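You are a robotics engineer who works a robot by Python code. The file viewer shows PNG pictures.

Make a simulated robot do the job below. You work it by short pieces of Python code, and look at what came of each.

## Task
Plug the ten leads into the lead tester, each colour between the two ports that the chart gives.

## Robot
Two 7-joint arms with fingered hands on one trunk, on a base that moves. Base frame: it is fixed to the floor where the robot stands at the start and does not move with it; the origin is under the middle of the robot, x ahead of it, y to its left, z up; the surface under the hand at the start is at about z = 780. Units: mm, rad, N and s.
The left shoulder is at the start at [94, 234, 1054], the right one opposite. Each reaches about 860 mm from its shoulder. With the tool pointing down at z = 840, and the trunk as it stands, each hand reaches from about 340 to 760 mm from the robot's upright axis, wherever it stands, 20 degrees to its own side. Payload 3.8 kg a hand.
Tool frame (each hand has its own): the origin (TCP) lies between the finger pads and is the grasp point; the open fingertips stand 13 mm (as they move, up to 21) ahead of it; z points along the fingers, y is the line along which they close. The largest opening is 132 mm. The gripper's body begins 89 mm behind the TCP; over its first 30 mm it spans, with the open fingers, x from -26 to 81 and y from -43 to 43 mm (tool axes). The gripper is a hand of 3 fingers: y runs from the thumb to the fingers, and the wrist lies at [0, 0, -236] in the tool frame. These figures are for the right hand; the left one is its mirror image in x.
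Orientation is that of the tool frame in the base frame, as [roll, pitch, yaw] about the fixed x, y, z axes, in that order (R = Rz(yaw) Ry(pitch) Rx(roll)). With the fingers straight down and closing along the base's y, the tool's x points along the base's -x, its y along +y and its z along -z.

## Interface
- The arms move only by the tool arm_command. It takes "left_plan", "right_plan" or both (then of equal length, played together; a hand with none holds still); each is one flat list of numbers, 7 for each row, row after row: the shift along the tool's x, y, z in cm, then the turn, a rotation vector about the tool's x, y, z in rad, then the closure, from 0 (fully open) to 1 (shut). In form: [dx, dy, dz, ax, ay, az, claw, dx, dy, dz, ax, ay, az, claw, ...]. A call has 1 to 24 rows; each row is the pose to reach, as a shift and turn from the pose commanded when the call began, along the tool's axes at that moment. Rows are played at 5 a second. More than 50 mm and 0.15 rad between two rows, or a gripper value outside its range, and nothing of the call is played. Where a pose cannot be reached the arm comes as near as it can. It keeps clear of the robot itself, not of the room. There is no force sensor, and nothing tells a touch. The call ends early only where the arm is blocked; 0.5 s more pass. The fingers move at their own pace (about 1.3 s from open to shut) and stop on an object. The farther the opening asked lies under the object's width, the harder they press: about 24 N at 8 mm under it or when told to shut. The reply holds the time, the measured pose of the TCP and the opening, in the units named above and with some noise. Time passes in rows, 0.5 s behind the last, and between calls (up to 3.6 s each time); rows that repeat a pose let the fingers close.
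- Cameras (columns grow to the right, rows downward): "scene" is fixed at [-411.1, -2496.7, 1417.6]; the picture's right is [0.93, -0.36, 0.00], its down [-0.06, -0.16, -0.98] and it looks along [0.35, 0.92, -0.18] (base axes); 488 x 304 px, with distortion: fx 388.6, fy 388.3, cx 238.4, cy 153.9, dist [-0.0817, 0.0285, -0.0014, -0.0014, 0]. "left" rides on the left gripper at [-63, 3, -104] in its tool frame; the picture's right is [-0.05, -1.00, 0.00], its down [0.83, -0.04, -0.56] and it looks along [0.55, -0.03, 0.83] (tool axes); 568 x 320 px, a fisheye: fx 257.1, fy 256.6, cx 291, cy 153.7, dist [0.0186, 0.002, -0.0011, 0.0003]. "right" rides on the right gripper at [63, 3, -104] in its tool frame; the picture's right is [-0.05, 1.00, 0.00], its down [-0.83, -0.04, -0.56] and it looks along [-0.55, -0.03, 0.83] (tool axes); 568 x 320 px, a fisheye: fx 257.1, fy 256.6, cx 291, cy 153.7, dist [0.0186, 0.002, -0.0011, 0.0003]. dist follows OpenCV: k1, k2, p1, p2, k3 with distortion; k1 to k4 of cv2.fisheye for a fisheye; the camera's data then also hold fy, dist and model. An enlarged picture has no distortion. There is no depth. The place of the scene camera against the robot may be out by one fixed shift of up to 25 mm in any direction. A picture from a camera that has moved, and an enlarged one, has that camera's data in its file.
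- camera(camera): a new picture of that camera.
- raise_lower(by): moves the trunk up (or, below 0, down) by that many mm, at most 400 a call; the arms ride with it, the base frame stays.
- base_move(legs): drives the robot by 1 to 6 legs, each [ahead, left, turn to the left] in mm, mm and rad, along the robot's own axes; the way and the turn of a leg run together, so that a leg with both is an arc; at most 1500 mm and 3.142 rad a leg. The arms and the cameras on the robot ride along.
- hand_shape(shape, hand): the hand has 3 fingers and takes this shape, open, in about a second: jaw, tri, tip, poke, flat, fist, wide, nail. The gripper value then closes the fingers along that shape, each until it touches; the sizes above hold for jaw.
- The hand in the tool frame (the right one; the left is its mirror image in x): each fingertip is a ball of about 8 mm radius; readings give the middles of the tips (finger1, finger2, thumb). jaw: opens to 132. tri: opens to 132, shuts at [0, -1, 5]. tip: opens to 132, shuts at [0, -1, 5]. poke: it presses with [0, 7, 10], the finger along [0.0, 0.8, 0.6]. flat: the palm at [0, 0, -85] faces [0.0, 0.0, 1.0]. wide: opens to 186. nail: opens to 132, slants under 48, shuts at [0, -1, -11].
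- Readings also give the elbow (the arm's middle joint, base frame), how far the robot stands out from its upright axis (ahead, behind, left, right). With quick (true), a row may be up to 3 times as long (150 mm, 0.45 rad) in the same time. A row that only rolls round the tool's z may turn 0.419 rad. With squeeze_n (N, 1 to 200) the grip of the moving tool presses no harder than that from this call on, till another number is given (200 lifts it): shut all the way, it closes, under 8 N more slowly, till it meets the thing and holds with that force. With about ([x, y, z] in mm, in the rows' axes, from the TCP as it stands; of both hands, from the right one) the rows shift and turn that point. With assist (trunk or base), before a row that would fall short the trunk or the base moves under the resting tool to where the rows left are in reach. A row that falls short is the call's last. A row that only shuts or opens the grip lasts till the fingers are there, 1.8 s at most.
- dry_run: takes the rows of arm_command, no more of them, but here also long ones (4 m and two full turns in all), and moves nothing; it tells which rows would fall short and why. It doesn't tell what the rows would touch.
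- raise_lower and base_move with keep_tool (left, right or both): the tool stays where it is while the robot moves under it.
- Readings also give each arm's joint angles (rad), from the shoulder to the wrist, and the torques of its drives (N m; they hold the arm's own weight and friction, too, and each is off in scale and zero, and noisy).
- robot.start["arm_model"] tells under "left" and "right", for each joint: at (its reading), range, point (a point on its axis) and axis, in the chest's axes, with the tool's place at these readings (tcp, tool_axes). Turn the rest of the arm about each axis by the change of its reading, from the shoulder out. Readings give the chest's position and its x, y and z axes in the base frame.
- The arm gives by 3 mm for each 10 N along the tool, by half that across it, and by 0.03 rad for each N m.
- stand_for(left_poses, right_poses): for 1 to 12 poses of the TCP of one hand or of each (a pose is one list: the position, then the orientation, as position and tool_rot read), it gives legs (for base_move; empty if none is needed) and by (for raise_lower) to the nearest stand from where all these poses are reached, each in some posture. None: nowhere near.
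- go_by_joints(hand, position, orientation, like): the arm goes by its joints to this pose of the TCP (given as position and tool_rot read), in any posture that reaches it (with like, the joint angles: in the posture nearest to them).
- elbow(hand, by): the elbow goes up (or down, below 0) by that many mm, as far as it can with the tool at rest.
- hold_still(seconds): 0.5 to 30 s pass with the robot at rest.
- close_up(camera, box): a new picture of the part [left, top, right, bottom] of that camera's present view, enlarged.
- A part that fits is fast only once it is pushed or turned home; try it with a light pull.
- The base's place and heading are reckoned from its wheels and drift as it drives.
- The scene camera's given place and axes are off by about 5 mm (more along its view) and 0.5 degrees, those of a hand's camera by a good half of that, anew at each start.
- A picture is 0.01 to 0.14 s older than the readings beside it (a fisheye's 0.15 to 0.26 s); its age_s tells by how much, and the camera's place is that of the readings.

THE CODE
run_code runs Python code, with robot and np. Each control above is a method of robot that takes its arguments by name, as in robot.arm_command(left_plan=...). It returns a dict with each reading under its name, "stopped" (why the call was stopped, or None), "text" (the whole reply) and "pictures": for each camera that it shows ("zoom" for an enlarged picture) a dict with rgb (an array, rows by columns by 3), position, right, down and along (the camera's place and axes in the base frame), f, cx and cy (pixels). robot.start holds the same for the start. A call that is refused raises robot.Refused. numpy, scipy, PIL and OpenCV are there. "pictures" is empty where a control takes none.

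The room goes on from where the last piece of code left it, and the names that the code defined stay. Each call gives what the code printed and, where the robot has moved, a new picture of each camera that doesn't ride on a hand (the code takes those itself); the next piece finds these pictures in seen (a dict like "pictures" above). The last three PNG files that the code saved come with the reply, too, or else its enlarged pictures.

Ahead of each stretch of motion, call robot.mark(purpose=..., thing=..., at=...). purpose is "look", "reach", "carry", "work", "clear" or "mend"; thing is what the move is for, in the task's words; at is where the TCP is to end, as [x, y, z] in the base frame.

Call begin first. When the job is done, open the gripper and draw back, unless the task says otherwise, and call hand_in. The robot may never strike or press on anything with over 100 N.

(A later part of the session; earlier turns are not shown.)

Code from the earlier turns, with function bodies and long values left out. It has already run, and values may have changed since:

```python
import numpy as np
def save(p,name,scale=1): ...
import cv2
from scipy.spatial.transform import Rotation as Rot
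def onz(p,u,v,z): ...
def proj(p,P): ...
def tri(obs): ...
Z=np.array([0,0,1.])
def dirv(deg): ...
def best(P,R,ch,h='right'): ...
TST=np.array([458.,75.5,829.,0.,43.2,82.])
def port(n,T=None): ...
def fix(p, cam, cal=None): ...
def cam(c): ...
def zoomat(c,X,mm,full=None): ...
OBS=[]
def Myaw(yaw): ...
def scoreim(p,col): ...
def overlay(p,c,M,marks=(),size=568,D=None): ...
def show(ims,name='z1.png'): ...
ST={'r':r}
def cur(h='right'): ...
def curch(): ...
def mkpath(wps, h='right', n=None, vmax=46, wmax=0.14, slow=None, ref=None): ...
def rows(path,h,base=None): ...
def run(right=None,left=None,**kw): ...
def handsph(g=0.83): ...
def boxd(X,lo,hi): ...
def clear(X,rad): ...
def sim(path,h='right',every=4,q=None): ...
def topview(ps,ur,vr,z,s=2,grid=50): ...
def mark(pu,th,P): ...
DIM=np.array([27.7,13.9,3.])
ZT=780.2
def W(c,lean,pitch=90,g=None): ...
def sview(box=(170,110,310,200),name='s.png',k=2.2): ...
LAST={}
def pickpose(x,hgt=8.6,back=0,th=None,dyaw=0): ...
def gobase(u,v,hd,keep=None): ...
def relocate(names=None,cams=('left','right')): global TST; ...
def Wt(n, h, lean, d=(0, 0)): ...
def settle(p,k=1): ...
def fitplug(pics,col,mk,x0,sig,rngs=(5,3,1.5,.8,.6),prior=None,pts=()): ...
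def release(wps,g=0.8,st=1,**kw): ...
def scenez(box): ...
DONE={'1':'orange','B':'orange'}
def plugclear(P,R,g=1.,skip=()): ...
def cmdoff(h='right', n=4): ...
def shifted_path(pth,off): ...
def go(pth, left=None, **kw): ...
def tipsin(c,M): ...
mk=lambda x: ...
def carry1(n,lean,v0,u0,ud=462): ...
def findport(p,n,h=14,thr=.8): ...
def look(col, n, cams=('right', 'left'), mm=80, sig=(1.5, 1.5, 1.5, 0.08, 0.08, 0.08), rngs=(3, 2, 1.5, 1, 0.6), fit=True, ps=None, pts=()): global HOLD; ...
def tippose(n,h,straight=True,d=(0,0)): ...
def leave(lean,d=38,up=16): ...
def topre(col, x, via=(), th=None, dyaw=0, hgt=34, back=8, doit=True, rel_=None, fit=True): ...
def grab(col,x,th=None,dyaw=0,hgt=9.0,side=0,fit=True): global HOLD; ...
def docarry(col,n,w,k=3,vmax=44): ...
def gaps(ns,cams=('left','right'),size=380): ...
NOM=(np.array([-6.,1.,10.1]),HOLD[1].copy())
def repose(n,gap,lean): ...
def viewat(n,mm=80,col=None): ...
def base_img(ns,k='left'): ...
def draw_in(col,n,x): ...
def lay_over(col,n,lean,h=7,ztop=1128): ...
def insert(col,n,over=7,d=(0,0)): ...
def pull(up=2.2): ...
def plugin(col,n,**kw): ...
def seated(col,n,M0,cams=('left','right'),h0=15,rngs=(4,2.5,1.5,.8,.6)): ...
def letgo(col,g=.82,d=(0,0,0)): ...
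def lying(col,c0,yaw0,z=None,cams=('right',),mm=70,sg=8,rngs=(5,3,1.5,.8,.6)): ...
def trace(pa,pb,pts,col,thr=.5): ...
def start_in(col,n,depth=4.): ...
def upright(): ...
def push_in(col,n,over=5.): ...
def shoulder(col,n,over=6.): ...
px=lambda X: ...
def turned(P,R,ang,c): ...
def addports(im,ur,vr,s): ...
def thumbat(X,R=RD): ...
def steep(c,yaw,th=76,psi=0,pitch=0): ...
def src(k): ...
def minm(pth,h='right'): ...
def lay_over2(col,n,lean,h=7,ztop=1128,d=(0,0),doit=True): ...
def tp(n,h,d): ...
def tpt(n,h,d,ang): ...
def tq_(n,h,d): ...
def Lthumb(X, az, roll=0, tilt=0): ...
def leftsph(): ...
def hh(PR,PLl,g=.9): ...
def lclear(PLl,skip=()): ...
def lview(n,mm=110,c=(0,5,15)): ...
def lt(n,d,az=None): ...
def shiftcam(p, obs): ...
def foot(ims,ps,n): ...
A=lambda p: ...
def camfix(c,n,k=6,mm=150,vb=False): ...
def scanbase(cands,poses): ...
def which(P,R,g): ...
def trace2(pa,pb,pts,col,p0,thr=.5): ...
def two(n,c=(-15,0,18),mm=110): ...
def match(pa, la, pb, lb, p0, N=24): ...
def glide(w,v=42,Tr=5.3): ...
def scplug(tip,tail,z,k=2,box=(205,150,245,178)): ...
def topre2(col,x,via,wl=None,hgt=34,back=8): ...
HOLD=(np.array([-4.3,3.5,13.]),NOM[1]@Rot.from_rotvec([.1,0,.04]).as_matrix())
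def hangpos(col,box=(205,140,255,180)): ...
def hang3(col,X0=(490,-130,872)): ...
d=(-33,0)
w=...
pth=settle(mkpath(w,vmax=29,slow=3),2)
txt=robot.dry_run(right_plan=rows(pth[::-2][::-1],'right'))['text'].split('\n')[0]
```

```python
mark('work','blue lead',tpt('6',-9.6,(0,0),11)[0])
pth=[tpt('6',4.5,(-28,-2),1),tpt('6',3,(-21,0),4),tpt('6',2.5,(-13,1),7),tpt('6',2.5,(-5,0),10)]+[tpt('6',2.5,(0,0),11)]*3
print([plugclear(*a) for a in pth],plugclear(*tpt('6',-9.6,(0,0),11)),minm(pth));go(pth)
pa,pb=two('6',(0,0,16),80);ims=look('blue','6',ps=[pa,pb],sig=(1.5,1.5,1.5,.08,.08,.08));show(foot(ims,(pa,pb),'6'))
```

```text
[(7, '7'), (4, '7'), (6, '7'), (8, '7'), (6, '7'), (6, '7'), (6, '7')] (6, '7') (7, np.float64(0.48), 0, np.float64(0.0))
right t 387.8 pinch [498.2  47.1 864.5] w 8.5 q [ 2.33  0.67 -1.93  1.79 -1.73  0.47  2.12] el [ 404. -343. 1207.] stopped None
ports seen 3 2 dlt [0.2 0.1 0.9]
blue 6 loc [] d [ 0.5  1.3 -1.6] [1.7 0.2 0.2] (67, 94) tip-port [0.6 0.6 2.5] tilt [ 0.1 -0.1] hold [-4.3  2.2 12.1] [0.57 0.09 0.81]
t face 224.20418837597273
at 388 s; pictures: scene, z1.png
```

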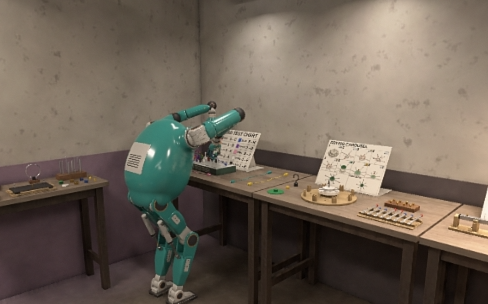

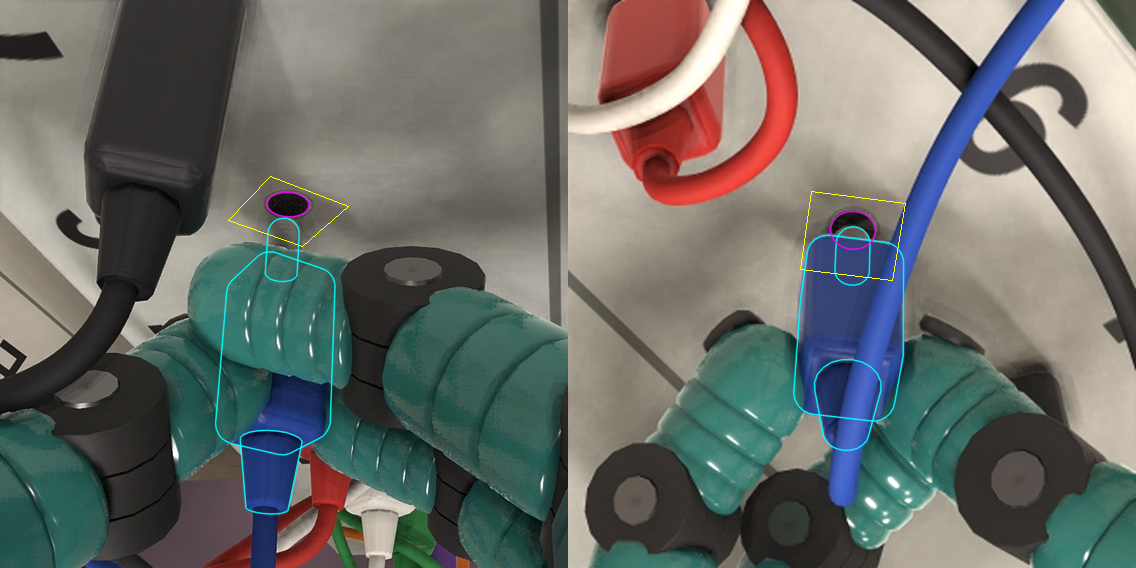

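```python
ims=start_in('blue','6',depth=4.5)
if LAST['seat'][0]<8:
    ims=push_in('blue','6',over=6.5)
show(ims);sview((205,150,245,178),'s.png',2)
```

```text
right t 388.9 pinch [497.4  48.6 859.2] w 8.5 q [ 2.32  0.67 -1.93  1.8  -1.76  0.47  2.14] el [ 404. -342. 1204.] stopped None
start: lag [-0.2  2.2  1.7] F [2.6 1.3 2.6]
blue 6 [(2, [-0.1, -0.2, 0.3]), (3, [2.2, -1.3, -0.7])] gap 6.47 off [ 0.1 -0. ] tilt [ 0.7 -0.3] (76, 106)
tips in plug frame (a,side,top): [[0.8, 11.8, 14.5], [-6.7, -12.7, 3.7], [-6.0, 11.9, 3.2]]
e [ 0.3 -0.1  0. ] off [ 0.7 -2.1 -1.8]
right t 390.4 pinch [497.8  48.2 852.2] w 8.4 q [ 2.29  0.66 -1.94  1.78 -1.81  0.45  2.17] el [ 404. -339. 1199.] stopped None
F [ 0.6  0.1 10.5]
blue 6 [(1, [-0.0, -0.2, 0.2]), (3, [1.1, -0.3, 0.8])] gap -0.09 off [0.2 0.1] tilt [0.9 0.5] (75, 100)
tips in plug frame (a,side,top): [[-0.5, 11.2, 14.2], [-7.8, -13.7, 4.2], [-7.6, 11.0, 3.4]]
at 391 s; pictures: scene, z1.png, s.png
```

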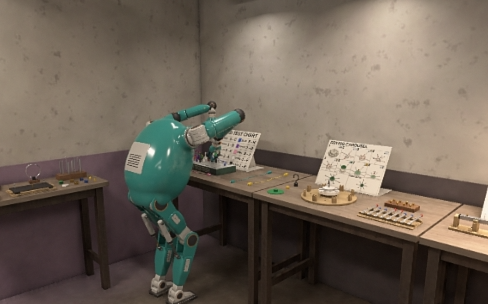

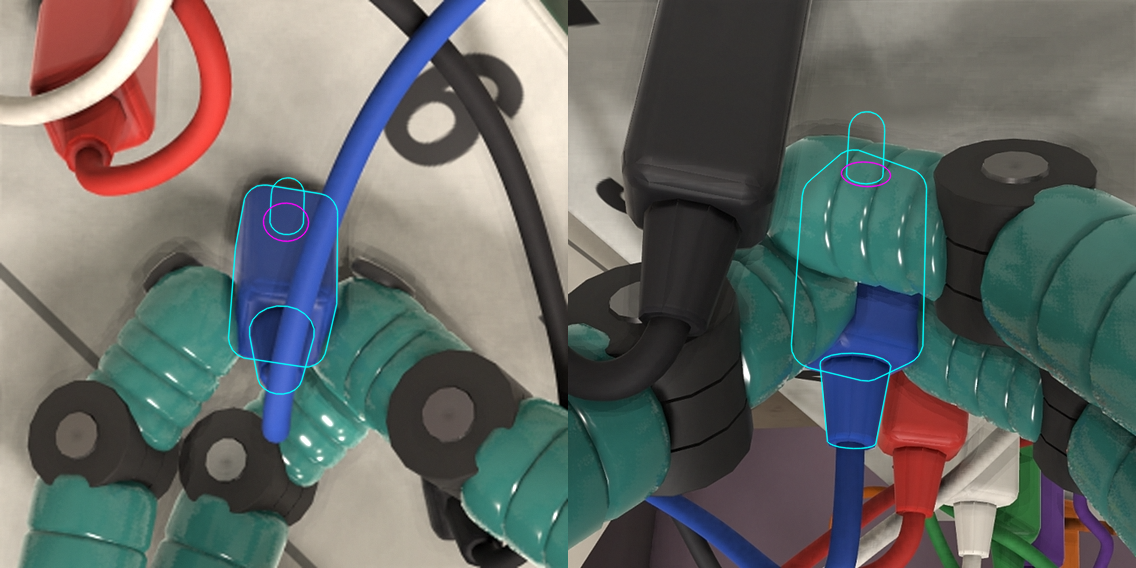

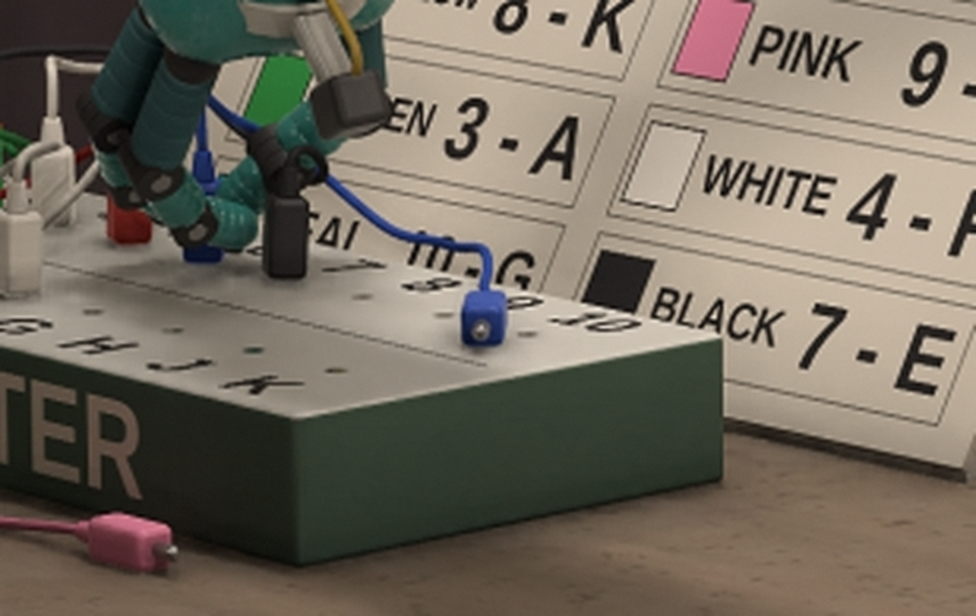

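```python
DONE['6']='blue'
g=camfix('left','9',10)[0];pl=g(zoomat('left',[483,-112,838],80))
x2,q=fitplug([pl],'blue',lambda x:(x[:3],Myaw(x[3]),DIM),np.r_[483,-112,838.5,228],np.array([8,8,.3,12]),(6,4,2,1,.6));print(x2,q);show([overlay(pl,x2[:3],Myaw(x2[3]))]);x2[2]=837.6
ch=curch()
for dy in(0,10,20):
  for th in(33,38):
    P_,R_=pickpose(x2,9,0,np.radians(th),dy);b=best(P_,R_,ch);b2=best(*pickpose(x2,30,8,np.radians(th),dy),ch)
    print(dy,th,b and (np.round(b[0][0],2),round(b[0][2],2)),b2 and round(b2[0][2],2),plugclear(P_,R_,.85),hh((P_,R_),cur('left')))
    if b: sim([(P_,R_,.85)],every=0,q=b[0][0])
```

```text
[ 483.23484655 -115.17156705  838.53126587  234.35721159] (36, 56)
0 33 [] [] (26, '7') (np.float64(-10.0), 44, 24)
0 38 [] [] (33, '7') (np.float64(-4.9), 44, 24)
10 33 [] [] (20, '7') (np.float64(2.0), 44, 24)
10 38 [] [] (29, '7') (np.float64(5.3), 44, 24)
20 33 [] [] (17, '7') (np.float64(30.9), 44, 24)
20 38 (array([ 2.17, -0.1 , -2.35,  0.48, -0.89,  2.  ,  0.79]), np.float64(0.0)) [] (27, '7') (np.float64(31.5), 44, 24)
1 rows; clearance {'table': (51, 0), 'tester': (0, 0), 'chart': (78, 0), 'wall': (276, 0), 'hook': (518, 0)}
at 391 s; pictures: z1.png
```

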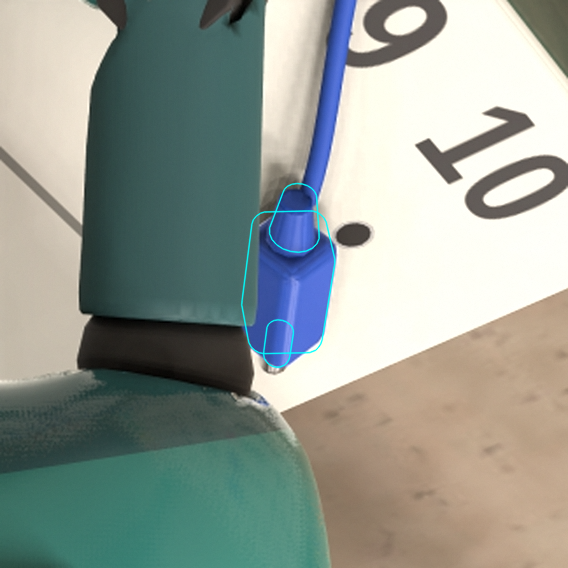

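```python
letgo('blue');P,R=cur()
via=[(P+dirv(225)*8+Z*14,R),(P+dirv(213)*26+Z*36,R),W([455,-20,950],238,72)]
pth=settle(mkpath(via),1);print([plugclear(*a) for a in pth],minm(pth));mark('clear','blue lead',via[-1][0]);run(pth)
```

```text
right t 392.5 pinch [496.7  48.2 851. ] w 26.3 q [ 2.29  0.65 -1.94  1.78 -1.8   0.46  2.17] el [ 401. -338. 1200.] stopped None
[(5, '6'), (27, '7'), (54, '7'), (73, '7'), (82, '7'), (82, '7')] (6, np.float64(0.53), 3, np.float64(0.0))
right t 394.0 pinch [455.3 -20.8 948.6] w 23.4 q [ 2.54  0.76 -1.84  1.83 -1.18  0.95  1.74] el [ 366. -359. 1281.] stopped None
at 394 s; pictures: scene
```

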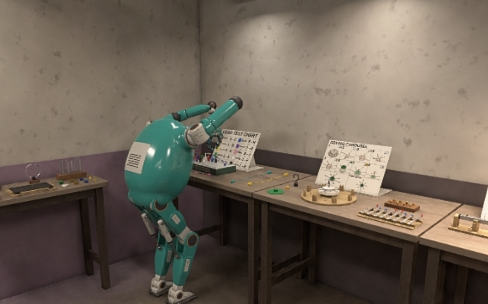

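```python
sview((205,150,245,178),'s.png',2);g=camfix('left','9',10)[0];pl=g(zoomat('left',[500,-40,850],280));pr=cam('right');show([pl['rgb']],'z1.png');save(pr,'z2.png',1.5)
```

```text
at 394 s; pictures: s.png, z1.png, z2.png
```

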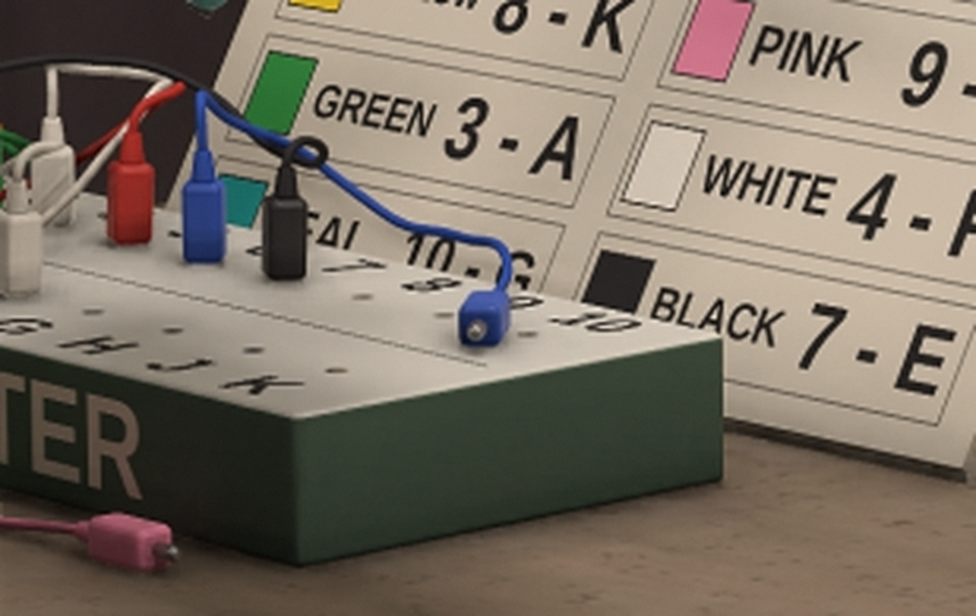

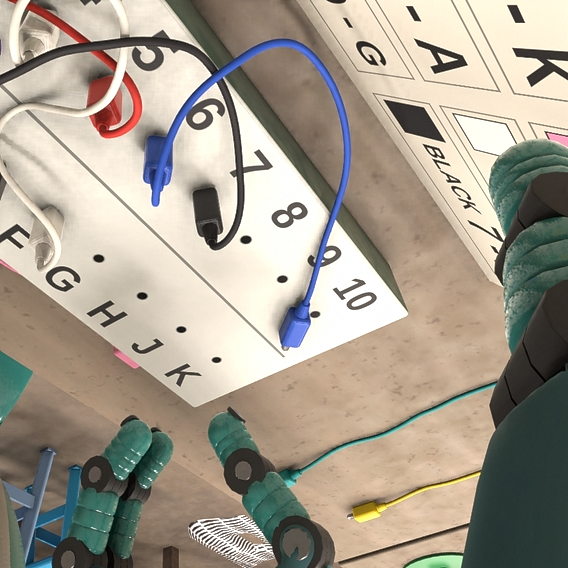

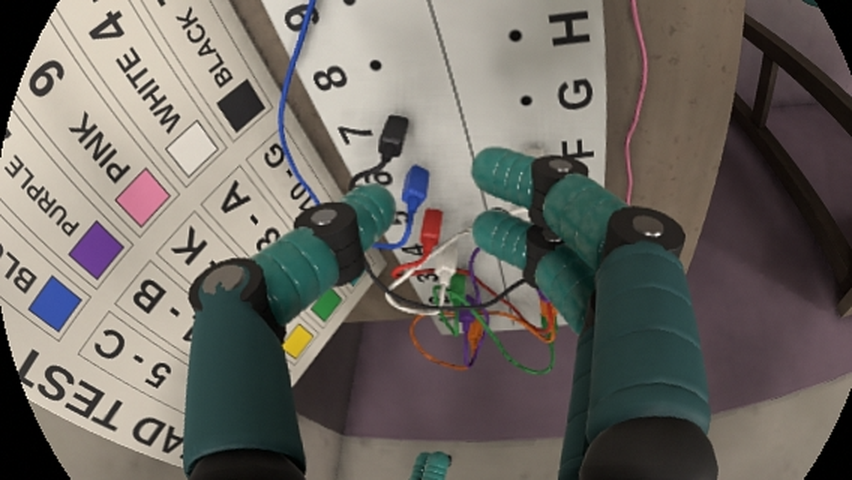

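```python
pl=g(zoomat('left',[481,-112,838],70));ps_=scenez((222,159,234,167));ps_['position']=ps_['position']+[1.6,-1.3,3.15]
mk_=lambda x:(x[:3],Myaw(x[3])@Rot.from_rotvec([x[4],0,0]).as_matrix(),DIM)
x2,q=fitplug([pl],'blue',mk_,np.r_[481,-113,838.7,222,0],np.array([8,8,.3,12,.05]),(6,4,2,1,.6));print(x2,q);show([overlay(pl,*mk_(x2)[:2]),pl['rgb']]);x2=x2[:4];x2[2]=837.6
poses={'pk':pickpose(x2,9),'pre':pickpose(x2,28,6),'pk+10':pickpose(x2,9,0,None,10),'G':Wt('G',-9.6,230),'Gf':Wt('G',6,215,(-33,0)),'H':Wt('H',-9.6,255),'J':Wt('J',-9.6,230),'K':Wt('K',-9.6,255),'pkY':pickpose([360,-492,787.4,182],9),'tab':pickpose([440,-350,787.4,275],9)}
scanbase([(0,-20,0,43),(20,0,0,43),(20,30,-8,43),(40,0,0,43),(40,-40,0,43),(40,30,0,43),(40,0,0,100),(0,-20,0,100)],poses)
S=handsph(.85);P_,R_=pickpose(x2,9);print(clear(S[:,:3]@R_.T+P_,S[:,3]),P_-R_[:,2]*236)
```

```text
[ 482.51656583 -113.58874884  838.62173624  222.56023374   -0.00182247] (94, 94)
(0, -20, 0, 43) {'pk': None, 'pre': None, 'pk+10': None, 'G': 0.23, 'Gf': 0.04, 'H': 0.41, 'J': 0.15, 'K': 0.38, 'pkY': 0.17, 'tab': 0.27}
(20, 0, 0, 43) {'pk': 0.01, 'pre': None, 'pk+10': 0.06, 'G': 0.14, 'Gf': None, 'H': 0.32, 'J': 0.09, 'K': 0.3, 'pkY': 0.19, 'tab': 0.26}
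(20, 30, -8, 43) {'pk': None, 'pre': None, 'pk+10': 0.0, 'G': 0.23, 'Gf': 0.02, 'H': 0.43, 'J': 0.19, 'K': 0.44, 'pkY': 0.12, 'tab': 0.27}
(40, 0, 0, 43) {'pk': 0.07, 'pre': 0.04, 'pk+10': 0.11, 'G': 0.09, 'Gf': None, 'H': 0.24, 'J': 0.03, 'K': 0.23, 'pkY': 0.21, 'tab': 0.25}
(40, -40, 0, 43) {'pk': 0.0, 'pre': None, 'pk+10': 0.05, 'G': 0.14, 'Gf': None, 'H': 0.28, 'J': 0.05, 'K': 0.23, 'pkY': 0.23, 'tab': 0.27}
(40, 30, 0, 43) {'pk': 0.11, 'pre': 0.08, 'pk+10': 0.14, 'G': 0.06, 'Gf': None, 'H': 0.23, 'J': 0.03, 'K': 0.25, 'pkY': 0.19, 'tab': 0.24}
(40, 0, 0, 100) {'pk': 0.09, 'pre': 0.07, 'pk+10': 0.13, 'G': 0.13, 'Gf': None, 'H': 0.29, 'J': 0.08, 'K': 0.28, 'pkY': 0.27, 'tab': 0.27}
(0, -20, 0, 100) {'pk': None, 'pre': None, 'pk+10': None, 'G': 0.28, 'Gf': 0.09, 'H': 0.45, 'J': 0.2, 'K': 0.42, 'pkY': 0.22, 'tab': 0.29}
{'table': np.float64(51.240619222057376), 'tester': np.float64(-0.4771844446230489), 'chart': np.float64(18.53463533781742), 'wall': np.float64(188.00648729172156), 'hook': np.float64(540.4844244546968)} [634.99351271  24.15005216 975.37451617]
at 394 s; pictures: z1.png
```

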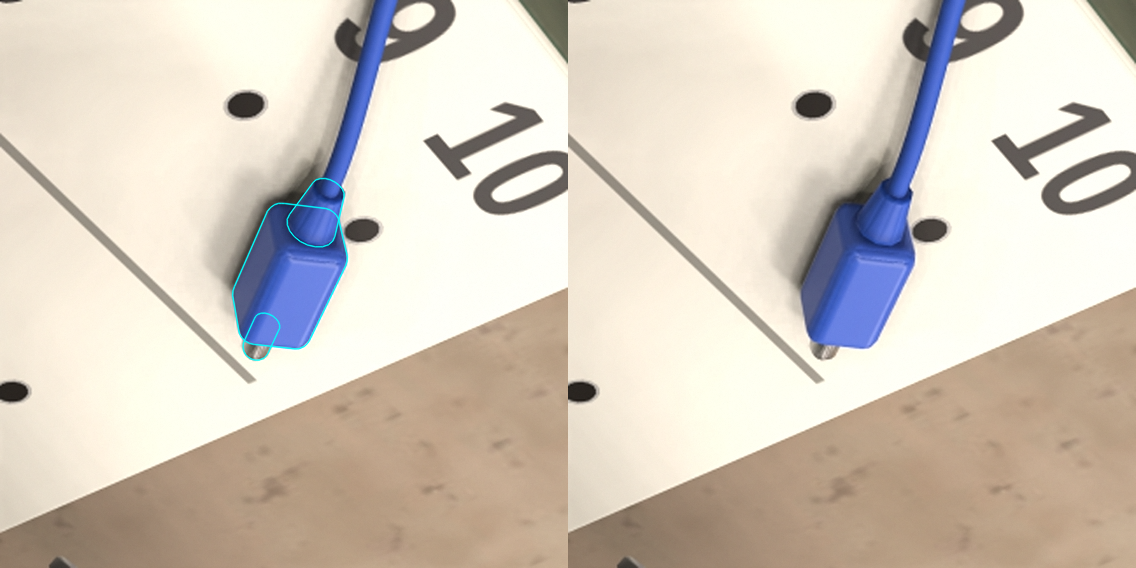

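```python
print(ST['r']['trunk travel left (down, up)'])
poses={'pk8':pickpose(x2,9,0,None,8),'pre8':pickpose(x2,28,6,None,8),'G':Wt('G',-9.6,230),'Gf':Wt('G',6,222,(-30,0)),'H':Wt('H',-9.6,255),'J':Wt('J',-9.6,230),'Jf':Wt('J',6,222,(-30,0)),'K':Wt('K',-9.6,255),'9':Wt('9',-9.6,230),'pkY':pickpose([360,-492,787.4,182],9),'tab':pickpose([440,-350,787.4,275],9),'tab2':pickpose([500,-350,787.4,310],9),'pkP':pickpose([300,-150,787.4,275],9)}
scanbase([(20,0,0,125),(25,-20,0,125),(10,0,3,125),(0,0,8,125),(15,20,0,125),(35,-50,0,125),(10,-50,8,125)],poses)
```

```text
[-391.0, 91.0]
(20, 0, 0, 125) {'pk8': 0.05, 'pre8': 0.03, 'G': 0.23, 'Gf': 0.08, 'H': 0.4, 'J': 0.17, 'Jf': 0.01, 'K': 0.38, '9': 0.44, 'pkY': 0.26, 'tab': 0.28, 'tab2': 0.3, 'pkP': 0.36}
(25, -20, 0, 125) {'pk8': 0.02, 'pre8': 0.0, 'G': 0.24, 'Gf': 0.09, 'H': 0.39, 'J': 0.16, 'Jf': 0.01, 'K': 0.36, '9': 0.43, 'pkY': 0.28, 'tab': 0.29, 'tab2': 0.28, 'pkP': 0.36}
(10, 0, 3, 125) {'pk8': 0.07, 'pre8': 0.05, 'G': 0.21, 'Gf': 0.07, 'H': 0.39, 'J': 0.16, 'Jf': 0.01, 'K': 0.38, '9': 0.43, 'pkY': 0.27, 'tab': 0.28, 'tab2': 0.29, 'pkP': 0.36}
(0, 0, 8, 125) {'pk8': 0.12, 'pre8': 0.1, 'G': 0.18, 'Gf': 0.03, 'H': 0.35, 'J': 0.13, 'Jf': None, 'K': 0.35, '9': 0.39, 'pkY': 0.29, 'tab': 0.28, 'tab2': 0.27, 'pkP': 0.36}
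(15, 20, 0, 125) {'pk8': 0.08, 'pre8': 0.06, 'G': 0.22, 'Gf': 0.07, 'H': 0.4, 'J': 0.18, 'Jf': 0.03, 'K': 0.41, '9': 0.46, 'pkY': 0.24, 'tab': 0.29, 'tab2': 0.26, 'pkP': 0.35}
(35, -50, 0, 125) {'pk8': None, 'pre8': None, 'G': 0.25, 'Gf': 0.11, 'H': 0.39, 'J': 0.15, 'Jf': 0.0, 'K': 0.33, '9': 0.41, 'pkY': 0.31, 'tab': 0.29, 'tab2': 0.25, 'pkP': 0.35}
(10, -50, 8, 125) {'pk8': 0.05, 'pre8': 0.03, 'G': 0.21, 'Gf': 0.07, 'H': 0.35, 'J': 0.12, 'Jf': None, 'K': 0.3, '9': 0.37, 'pkY': 0.33, 'tab': 0.29, 'tab2': 0.24, 'pkP': 0.37}
at 394 s; pictures: none, as the robot has not moved
```

```python
scanbase([(25,15,2,43)],{k:poses[k] for k in('pk8','pre8','H')})
mark('reach','blue lead',pickpose(x2,9,0,None,8)[0]);gobase(25,15,2);ST['r']=robot.hold_still(seconds=.5)
T0=TST.copy();relocate();print(TST,lclear(cur('left')))
x2[:2]+=(TST-T0)[:2]
g=camfix('left','9',10)[0];show([g(zoomat('left',[490,-40,850],280))['rgb']],'z1.png')
```

```text
(25, 15, 2, 43) {'pk8': 0.11, 'pre8': 0.08, 'H': 0.26}
base [24.7 14.7  1.4]
right t 396.1 pinch [493.4  84.9 948.3] w 23.4 q [ 2.54  0.76 -1.84  1.83 -1.19  0.94  1.74] el [ 390. -246. 1281.] stopped None
left t 396.1 pinch [615.1 231.4 998.3] w 132.1 q [ 1.97  0.98 -1.05  1.25 -1.45  1.87 -0.04] el [ 387.  398. 1151.] stopped None
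tester moved [-1.428 -2.603 -1.431 -0.   ] 5 rms 0.27
[455.3892958   68.2868239  830.48730269   0.00027365  42.          80.        ] ((99, None), {'table': 209, 'tester': 160, 'chart': 36})
at 397 s; pictures: scene, z1.png
```

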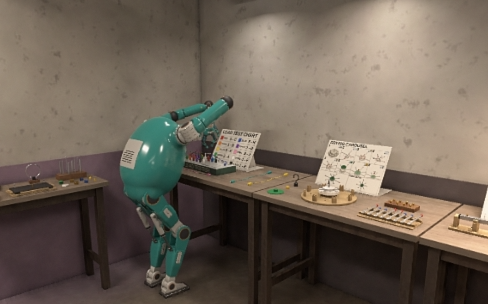

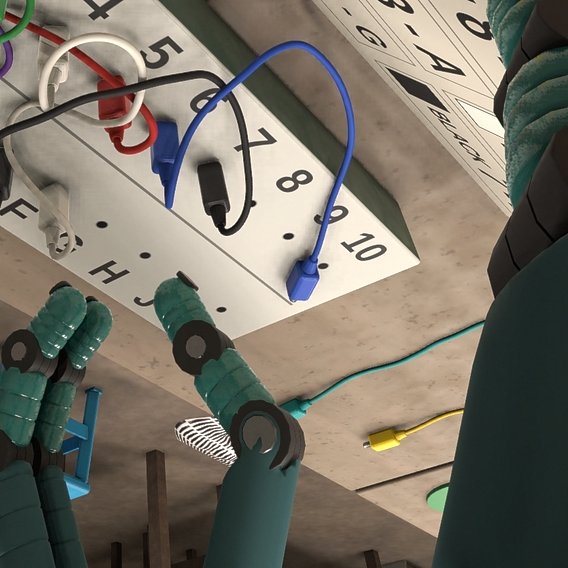

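```python
via=[W([485,-25,935],238,42),W([490,-88,888],233,10)]
pre=pickpose(x2,28,6,None,8);pth=settle(mkpath(via+[(*pre,.83)],slow=6),2);sim(pth,every=0);print(minm(pth),min(hh(a,cur('left'))[0] for a in pth),min(plugclear(*a)[0] for a in pth))
txt=robot.dry_run(right_plan=rows(pth[::-2][::-1]+[(*pickpose(x2,9,0,None,8),.83)],'right'))['text'].split('\n')[0];print(txt)
if 'every row' in txt:
    go(pth);x2,ims=lying('blue',x2,x2[3],z=837.6,mm=80);show(ims);sview((195,120,265,180),'s.png',1.6)
```

```text
13 rows; clearance {'table': (70, 12), 'tester': (20, 12), 'chart': (34, 12), 'wall': (197, 12), 'hook': (515, 2)}
(13, np.float64(0.06), 10, np.float64(0.0)) 89.1 39
every row is in reach
right t 400.1 pinch [ 491.2 -108.8  859.4] w 22.6 q [ 2.17  0.32 -2.16  0.96 -0.89  2.01  1.19] el [ 431. -139. 1138.] stopped None
blue [ 481.5 -114.2  837.3  222.2] (76, 104)
at 400 s; pictures: scene, z1.png, s.png
```

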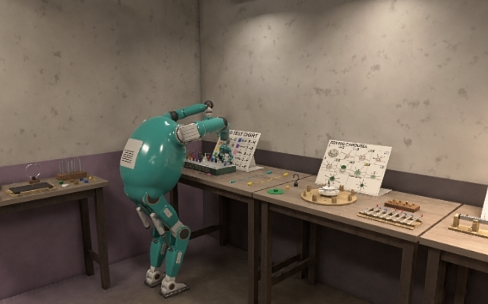

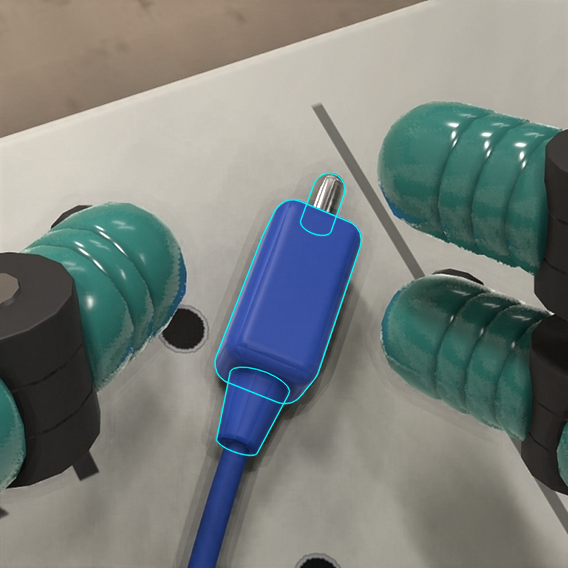

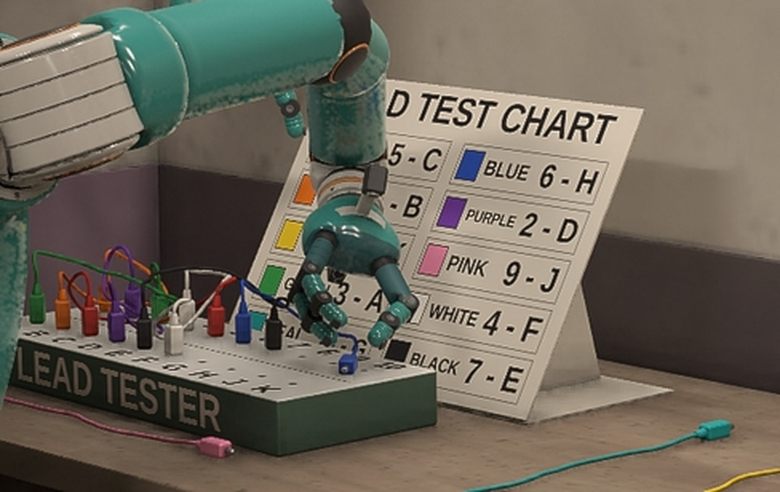

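```python
ims=grab('blue',x2,dyaw=6);print(LAST['gripok'],HOLD[0],HOLD[1][:,0]);show(ims,'z2.png')
HOLD=(np.array([-4.8,2,11.3]),NOM[1]@Rot.from_rotvec([.1,0,.06]).as_matrix())
lean=260
w=[W([492,-105,895],232,20),W([530,-55,990],242,58),W([520,30,1055],252,88),W([450,96,1045],255,90),W([392,66,980],258,90),W([398,1,930],lean,90),Wt('H',35,lean),Wt('H',6,lean)]
pth=mkpath(w,vmax=40,wmax=.145,slow=3);sim(pth,every=0);print(minm(pth),[plugclear(*a) for a in pth[-7:]],min(hh(a,cur('left'))[0] for a in pth))
```

```text
right t 401.4 pinch [ 486.5 -112.3  841.2] w 19.5 q [ 2.13  0.32 -2.16  0.94 -0.87  2.    1.22] el [ 431. -141. 1121.] stopped None
err [ 0.2  2.8 -1.8]
right t 403.1 pinch [ 487.4 -106.9  840.8] w 8.5 q [ 2.13  0.31 -2.16  0.92 -0.87  2.    1.22] el [ 428. -142. 1119.] stopped None
[[11.8, 0.2, 1.2], [-11.3, 13.9, 4.8], [0.1, -8.1, 0.8]] gap 9.1
blue shift(a,side,top) [-0.7  0.4 -0.1] rot deg [1.6 0.2 6.1] (24, 24)
tips in plug frame (a,side,top): [[-1.4, 11.8, 17.9], [-7.9, -11.1, 5.0], [-9.4, 13.9, 6.2]]
True [-5.75930699  3.37102773 13.18354509] [0.52010696 0.18447597 0.83394087]
24 rows; clearance {'table': (62, 0), 'tester': (12, 0), 'chart': (43, 0), 'wall': (203, 0), 'hook': (337, 23)}
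(24, np.float64(0.1), 18, np.float64(0.0)) [(71, 'F'), (68, 'F'), (75, 'F'), (67, '7'), (62, '7'), (59, '7'), (57, '7')] 101.6
at 403 s; pictures: scene, z2.png
```

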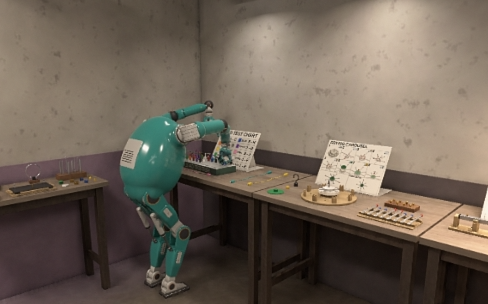

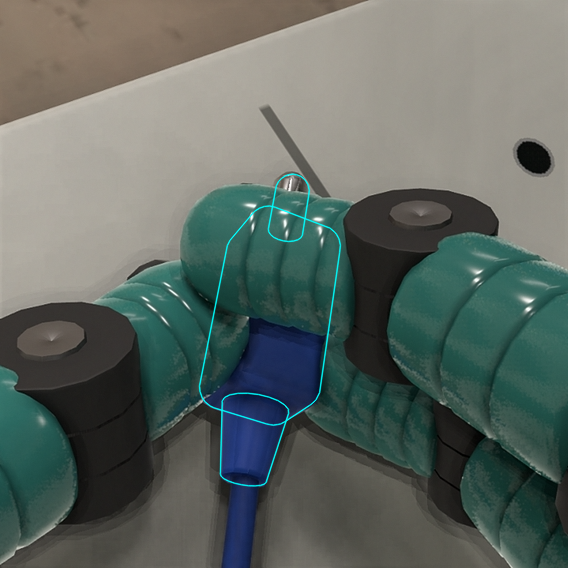

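```python
HOLD=(np.array([-5.2,2.5,12]),NOM[1]@Rot.from_rotvec([.1,0,.02]).as_matrix())
if docarry('blue','H',w,k=4,vmax=40):
    pa,pb=two('H',(0,0,18),85);ims=look('blue','H',ps=[pa,pb],sig=(2,2,2,.1,.1,.1));show(foot(ims,(pa,pb),'H'));save(zoomat('left',[460,10,860],230),'z2.png',1.3);sview((195,135,245,178),'s.png',1.6)
```

```text
26 rows; clearance {'table': (62, 0), 'tester': (12, 0), 'chart': (43, 0), 'wall': (203, 0), 'hook': (336, 25)}
every row is in reach
right t 406.7 pinch [ 445.5   96.4 1042.8] w 5.0 q [ 2.6   1.02 -1.72  2.05 -1.12  0.75  1.43] el [ 354. -320. 1303.] stopped None
right t 409.3 pinch [418.8 -39.4 867.8] w 4.8 q [ 2.19  1.32 -1.91  2.24 -1.17  0.59  0.72] el [ 339. -428. 1196.] stopped None
ports seen 6 5 dlt [-0.5 -2.7 -0.1]
blue H loc [] d [ 1.  -0.4  1.6] [ 2.7 -0.6 -0.8] (91, 97) tip-port [-2.  -4.5  5.7] tilt [-3.1 -0.5] hold [-3.7  3.8 12. ] [0.52 0.19 0.84]
t face 256.99773223158854
at 409 s; pictures: scene, z1.png, z2.png, s.png
```

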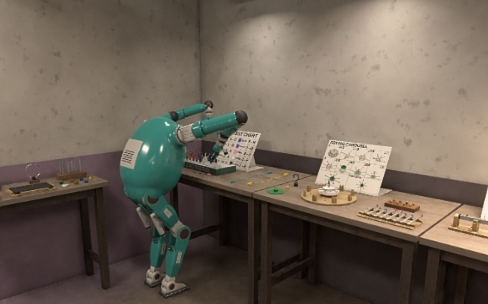

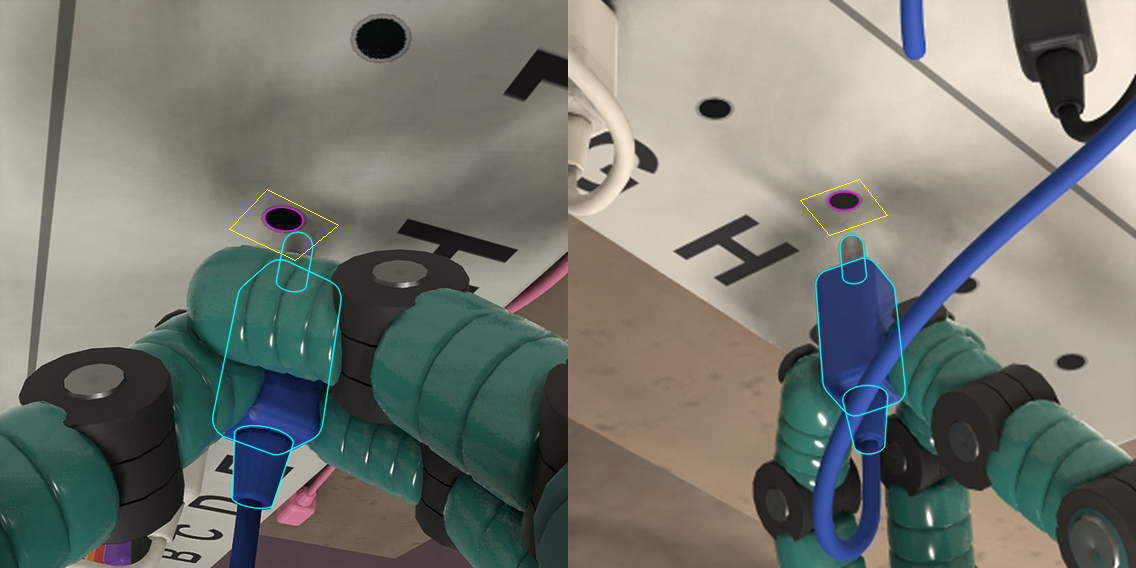

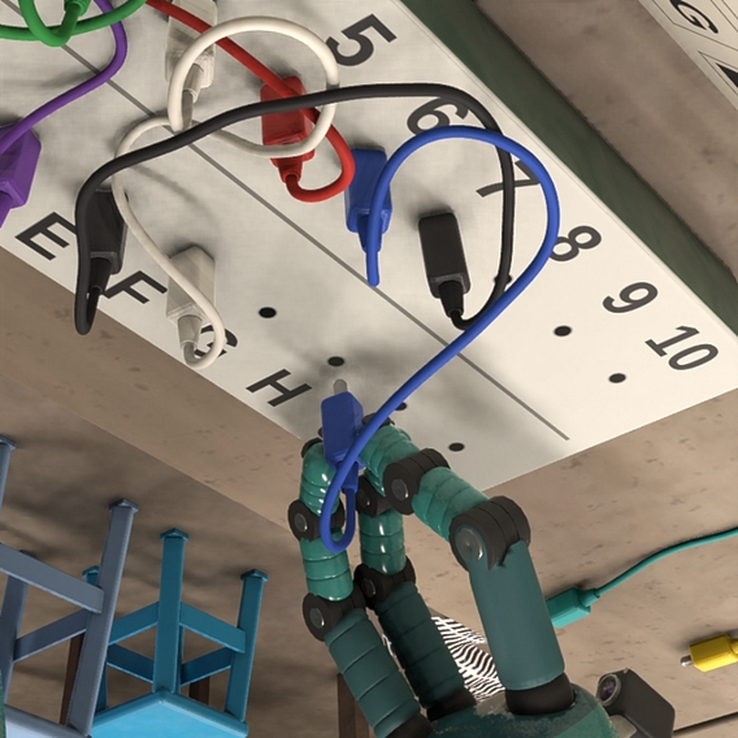

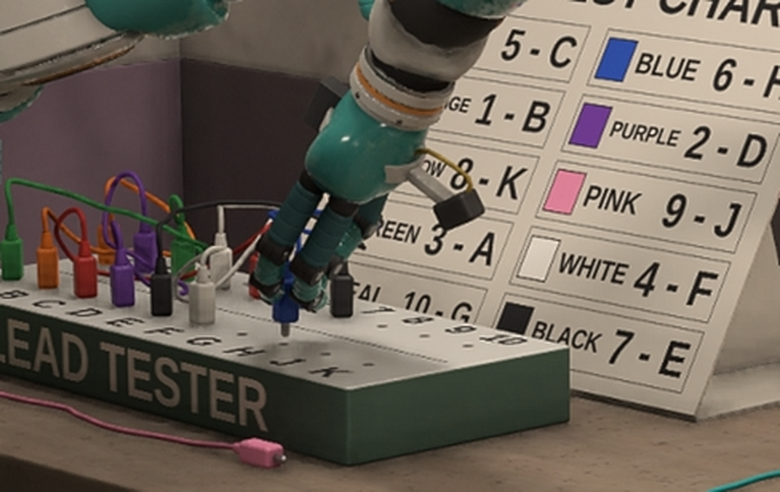

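```python
ims=start_in('blue','H',depth=4.5)
if LAST['seat'][0]<8:
    ims=push_in('blue','H',over=6.5)
show(ims);show(base_img(['H','6','7','F']),'z2.png')
```

```text
right t 411.0 pinch [417.7 -36.  859.2] w 4.9 q [ 2.19  1.31 -1.94  2.27 -1.3   0.52  0.8 ] el [ 342. -424. 1196.] stopped None
start: lag [-1.5 -0.8  1.3] F [-0.5 -2.2  5.3]
blue H [(4, [-1.3, -2.6, -1.4]), (4, [-0.9, -3.3, -1.2])] gap 6.96 off [-0.1  0.1] tilt [-0.6 -0.5] (95, 100)
tips in plug frame (a,side,top): [[-1.0, 12.5, 16.5], [-6.5, -12.4, 5.1], [-7.3, 11.2, 3.6]]
e [-0.3 -0.2  0. ] off [ 0.1  1.3 -2.2]
right t 412.5 pinch [417.7 -35.  850.2] w 5.2 q [ 2.17  1.31 -1.95  2.27 -1.32  0.5   0.81] el [ 347. -427. 1191.] stopped None
F [-1.6 -3.6 13.2]
blue H [(3, [-1.4, -2.5, -1.7]), (5, [-0.4, -2.2, -1.2])] gap -0.06 off [0.1 0.1] tilt [-0.9 -0.1] (100, 103)
tips in plug frame (a,side,top): [[0.9, 12.4, 14.3], [-4.4, -12.5, 2.8], [-5.4, 11.2, 1.4]]
at 413 s; pictures: scene, z1.png, z2.png
```

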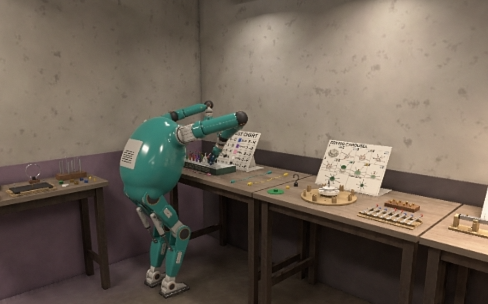

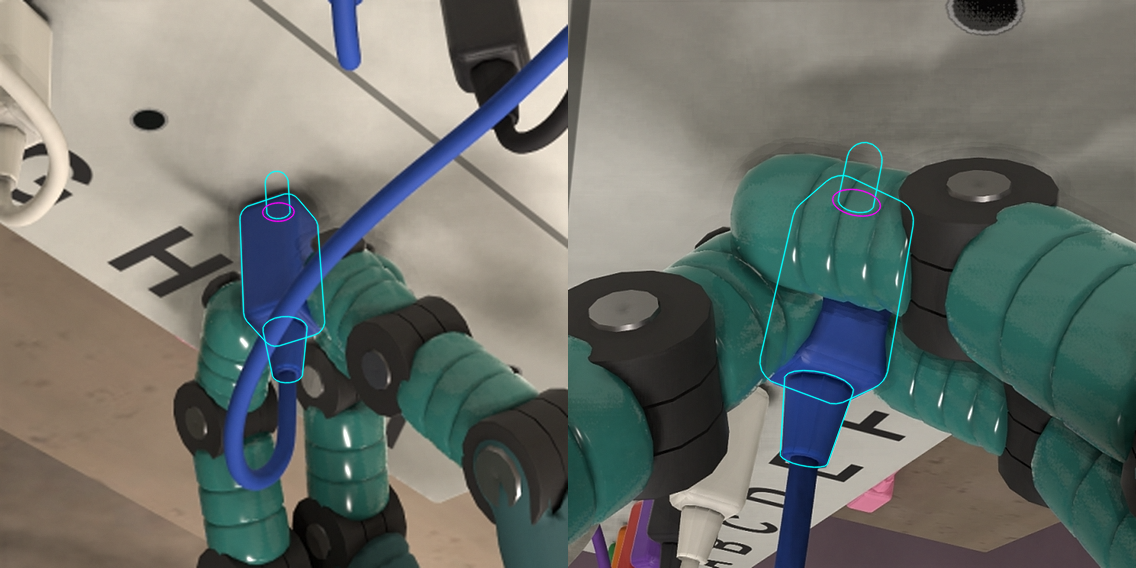

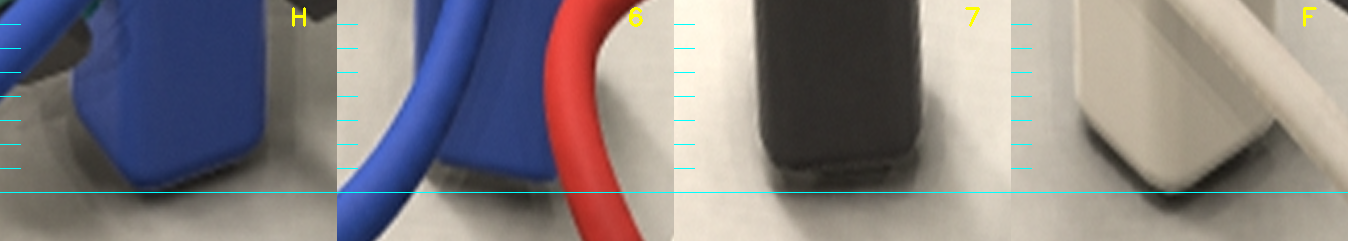

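```python
DONE['H']='blue'
xp0=np.array([335.1,-114.2,787.4,271.3])
def whichm(P,R,g):
    S=np.vstack([handsph(g),[0,45,-120,18]]);X=S[:,:3]@R.T+P;d=boxd(X,[366.5,-163,700],[548,303,831])-S[:,3];i=d.argmin();return round(d[i],1),int(i),round((X[:,2]-S[:,3]).min()-ZT,1)
for yaw in(290,295,300,305):
    for th in(33,45):
        P_,R_=pickpose([331,-114,787.4,yaw],9.5,0,np.radians(th));ft=np.array([[12.5,19.5,4.6],[-12.1,19.9,4.9],[-.6,-20.2,4.4]])
        print(yaw,th,whichm(P_,R_,.83),np.round(ft@R_.T+P_-[335,-114,ZT]).tolist(),np.round(P_-R_[:,2]*236))
poses={'n300':pickpose([331,-114,787.4,300],9.5),'n300s':pickpose([331,-114,787.4,300],9.5,0,np.radians(45)),'p290':pickpose([310,-116,787.4,290],9),'p280':pickpose([305,-116,787.4,280],9),'G':Wt('G',-9.6,230),'Gf':Wt('G',6,222,(-30,0)),'J':Wt('J',-9.6,250),'K':Wt('K',-9.6,255),'9':Wt('9',-9.6,235),'pkY':pickpose([360,-492,787.4,182],9),'pkT':pickpose([321,-377,787.4,180],9),'tab':pickpose([520,-320,787.4,275],9),'tab2':pickpose([520,-350,787.4,300],9),'hi':W([305,-110,1090],255,88)}
scanbase([(-5,-115,5,43),(-20,-115,0,43),(-30,-80,0,43),(-40,-120,0,43)],poses)
```

```text
290 33 (np.float64(-3.7), 31, np.float64(1.2)) [[-13.0, -10.0, 30.0], [-26.0, -2.0, 10.0], [13.0, 14.0, 8.0]] [262.  80. 926.]
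290 45 (np.float64(-5.4), 31, np.float64(1.3)) [[-12.0, -14.0, 27.0], [-26.0, -2.0, 10.0], [12.0, 15.0, 8.0]] [273.  49. 964.]
295 33 (np.float64(2.4), 31, np.float64(1.2)) [[-13.0, -11.0, 30.0], [-26.0, -4.0, 10.0], [11.0, 16.0, 8.0]] [246.  73. 926.]
295 45 (np.float64(0.3), 31, np.float64(1.3)) [[-11.0, -15.0, 27.0], [-26.0, -4.0, 10.0], [11.0, 16.0, 8.0]] [259.  43. 964.]
300 33 (np.float64(8.7), 31, np.float64(1.2)) [[-12.0, -12.0, 30.0], [-25.0, -5.0, 10.0], [10.0, 17.0, 8.0]] [230.  65. 926.]
300 45 (np.float64(6.2), 31, np.float64(1.3)) [[-10.0, -15.0, 27.0], [-25.0, -6.0, 10.0], [10.0, 17.0, 8.0]] [246.  37. 964.]
305 33 (np.float64(15.1), 31, np.float64(1.2)) [[-10.0, -12.0, 30.0], [-25.0, -7.0, 10.0], [8.0, 18.0, 8.0]] [215.  55. 926.]
305 45 (np.float64(12.3), 31, np.float64(1.3)) [[-8.0, -15.0, 27.0], [-25.0, -7.0, 10.0], [8.0, 18.0, 8.0]] [233.  29. 964.]
(-5, -115, 5, 43) {'n300': 0.27, 'n300s': 0.44, 'p290': 0.26, 'p280': 0.28, 'G': 0.32, 'Gf': 0.21, 'J': 0.29, 'K': 0.28, '9': 0.45, 'pkY': 0.24, 'pkT': 0.38, 'tab': 0.28, 'tab2': 0.29, 'hi': 0.09}
(-20, -115, 0, 43) {'n300': 0.22, 'n300s': 0.4, 'p290': 0.21, 'p280': 0.21, 'G': 0.45, 'Gf': 0.33, 'J': 0.42, 'K': 0.42, '9': 0.6, 'pkY': 0.2, 'pkT': 0.34, 'tab': 0.28, 'tab2': 0.32, 'hi': 0.18}
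(-30, -80, 0, 43) {'n300': 0.31, 'n300s': 0.44, 'p290': 0.29, 'p280': 0.3, 'G': 0.4, 'Gf': 0.27, 'J': 0.42, 'K': 0.43, '9': 0.6, 'pkY': 0.16, 'pkT': 0.3, 'tab': 0.29, 'tab2': 0.32, 'hi': 0.17}
(-40, -120, 0, 43) {'n300': 0.23, 'n300s': 0.41, 'p290': 0.21, 'p280': 0.21, 'G': 0.52, 'Gf': 0.4, 'J': 0.5, 'K': 0.5, '9': 0.69, 'pkY': 0.17, 'pkT': 0.31, 'tab': 0.28, 'tab2': 0.33, 'hi': 0.24}
at 413 s; pictures: none, as the robot has not moved
```

```python
letgo('blue');P,R=cur()
pth=mkpath([leave(260,22,22),W([400,-62,920],266,72)]);print([plugclear(*a) for a in pth],minm(pth));run(pth)
mark('reach','pink lead',pickpose([338,-124,787.4,303],9)[0])
gobase(-20,-115,0);ST['r']=robot.hold_still(seconds=.5)
relocate();print(TST,curch()[0],lclear(cur('left')))
pr=cam('right');pl=cam('left');show([np.vstack([pr['rgb'],pl['rgb']])],'z1.png')
```

```text
right t 414.4 pinch [419.2 -36.  850.5] w 23.9 q [ 2.17  1.3  -1.95  2.26 -1.33  0.5   0.81] el [ 347. -425. 1190.] stopped None
[(4, 'H'), (24, 'H'), (36, 'H'), (44, 'H'), (48, 'H')] (5, np.float64(0.17), 2, np.float64(0.0))
right t 415.8 pinch [400.4 -60.9 919.2] w 24.1 q [ 2.51  1.27 -1.93  2.34 -1.25  0.9   1.15] el [ 333. -398. 1263.] stopped None
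base [ -15.8 -118.6    0.1]
right t 418.0 pinch [ 352.3 -205.8  917.6] w 24.1 q [ 2.51  1.26 -1.93  2.34 -1.25  0.9   1.15] el [ 278. -540. 1262.] stopped None
left t 418.0 pinch [574.2  82.5 998.3] w 132.1 q [ 1.97  0.98 -1.05  1.25 -1.45  1.88 -0.04] el [ 354.  261. 1150.] stopped None
tester moved [ 1.018  0.221  1.971 -0.   ] 10 rms 0.88
[456.4070481   68.50804367 832.45852493  -0.00011192  42.          80.        ] [  18.20081011 -116.88332007 1090.9       ] ((99, None), {'table': 209, 'tester': 156, 'chart': 74})
at 418 s; pictures: scene, z1.png
```

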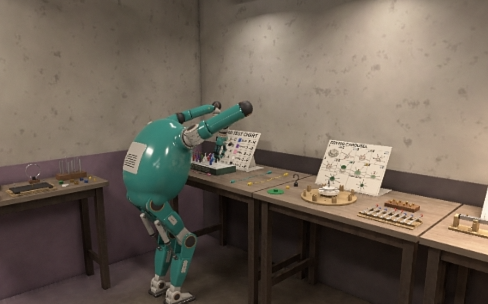

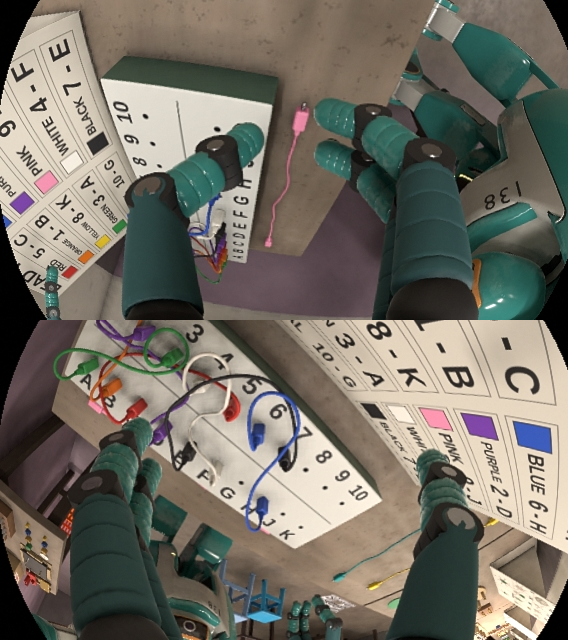

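```python
for c_,p_,n_,uv_ in OBS: q_=fix(p_,c_);print(c_,n_,np.round(onz(q_,*uv_,831.2)-port(n_),1)[:2])
xp,ims=lying('pink',[335,-114,787.4],271,z=787.4,mm=90,sg=10)
pr=zoomat('right',[350,-130,800],170);im=topview([pr],(290,390),(-180,-60),ZT,5,10);im2=topview([pr],(330,430),(-180,-60),831,5,10);show([im,im2],'z2.png');show(ims)
```

```text
left 8 [-0.2 -1. ]
left 9 [-0.3 -1.1]
left 10 [-0.3 -1.4]
left G [-0.4 -0.7]
left J [-0.7 -1.3]
left K [-0.7 -1.5]
right 8 [0.4 3.9]
right 9 [0.3 3.5]
right 10 [0. 3.]
right K [-0.6  3.2]
pink [ 333.4 -114.4  787.6  271. ] (91, 97)
at 418 s; pictures: z2.png, z1.png
```

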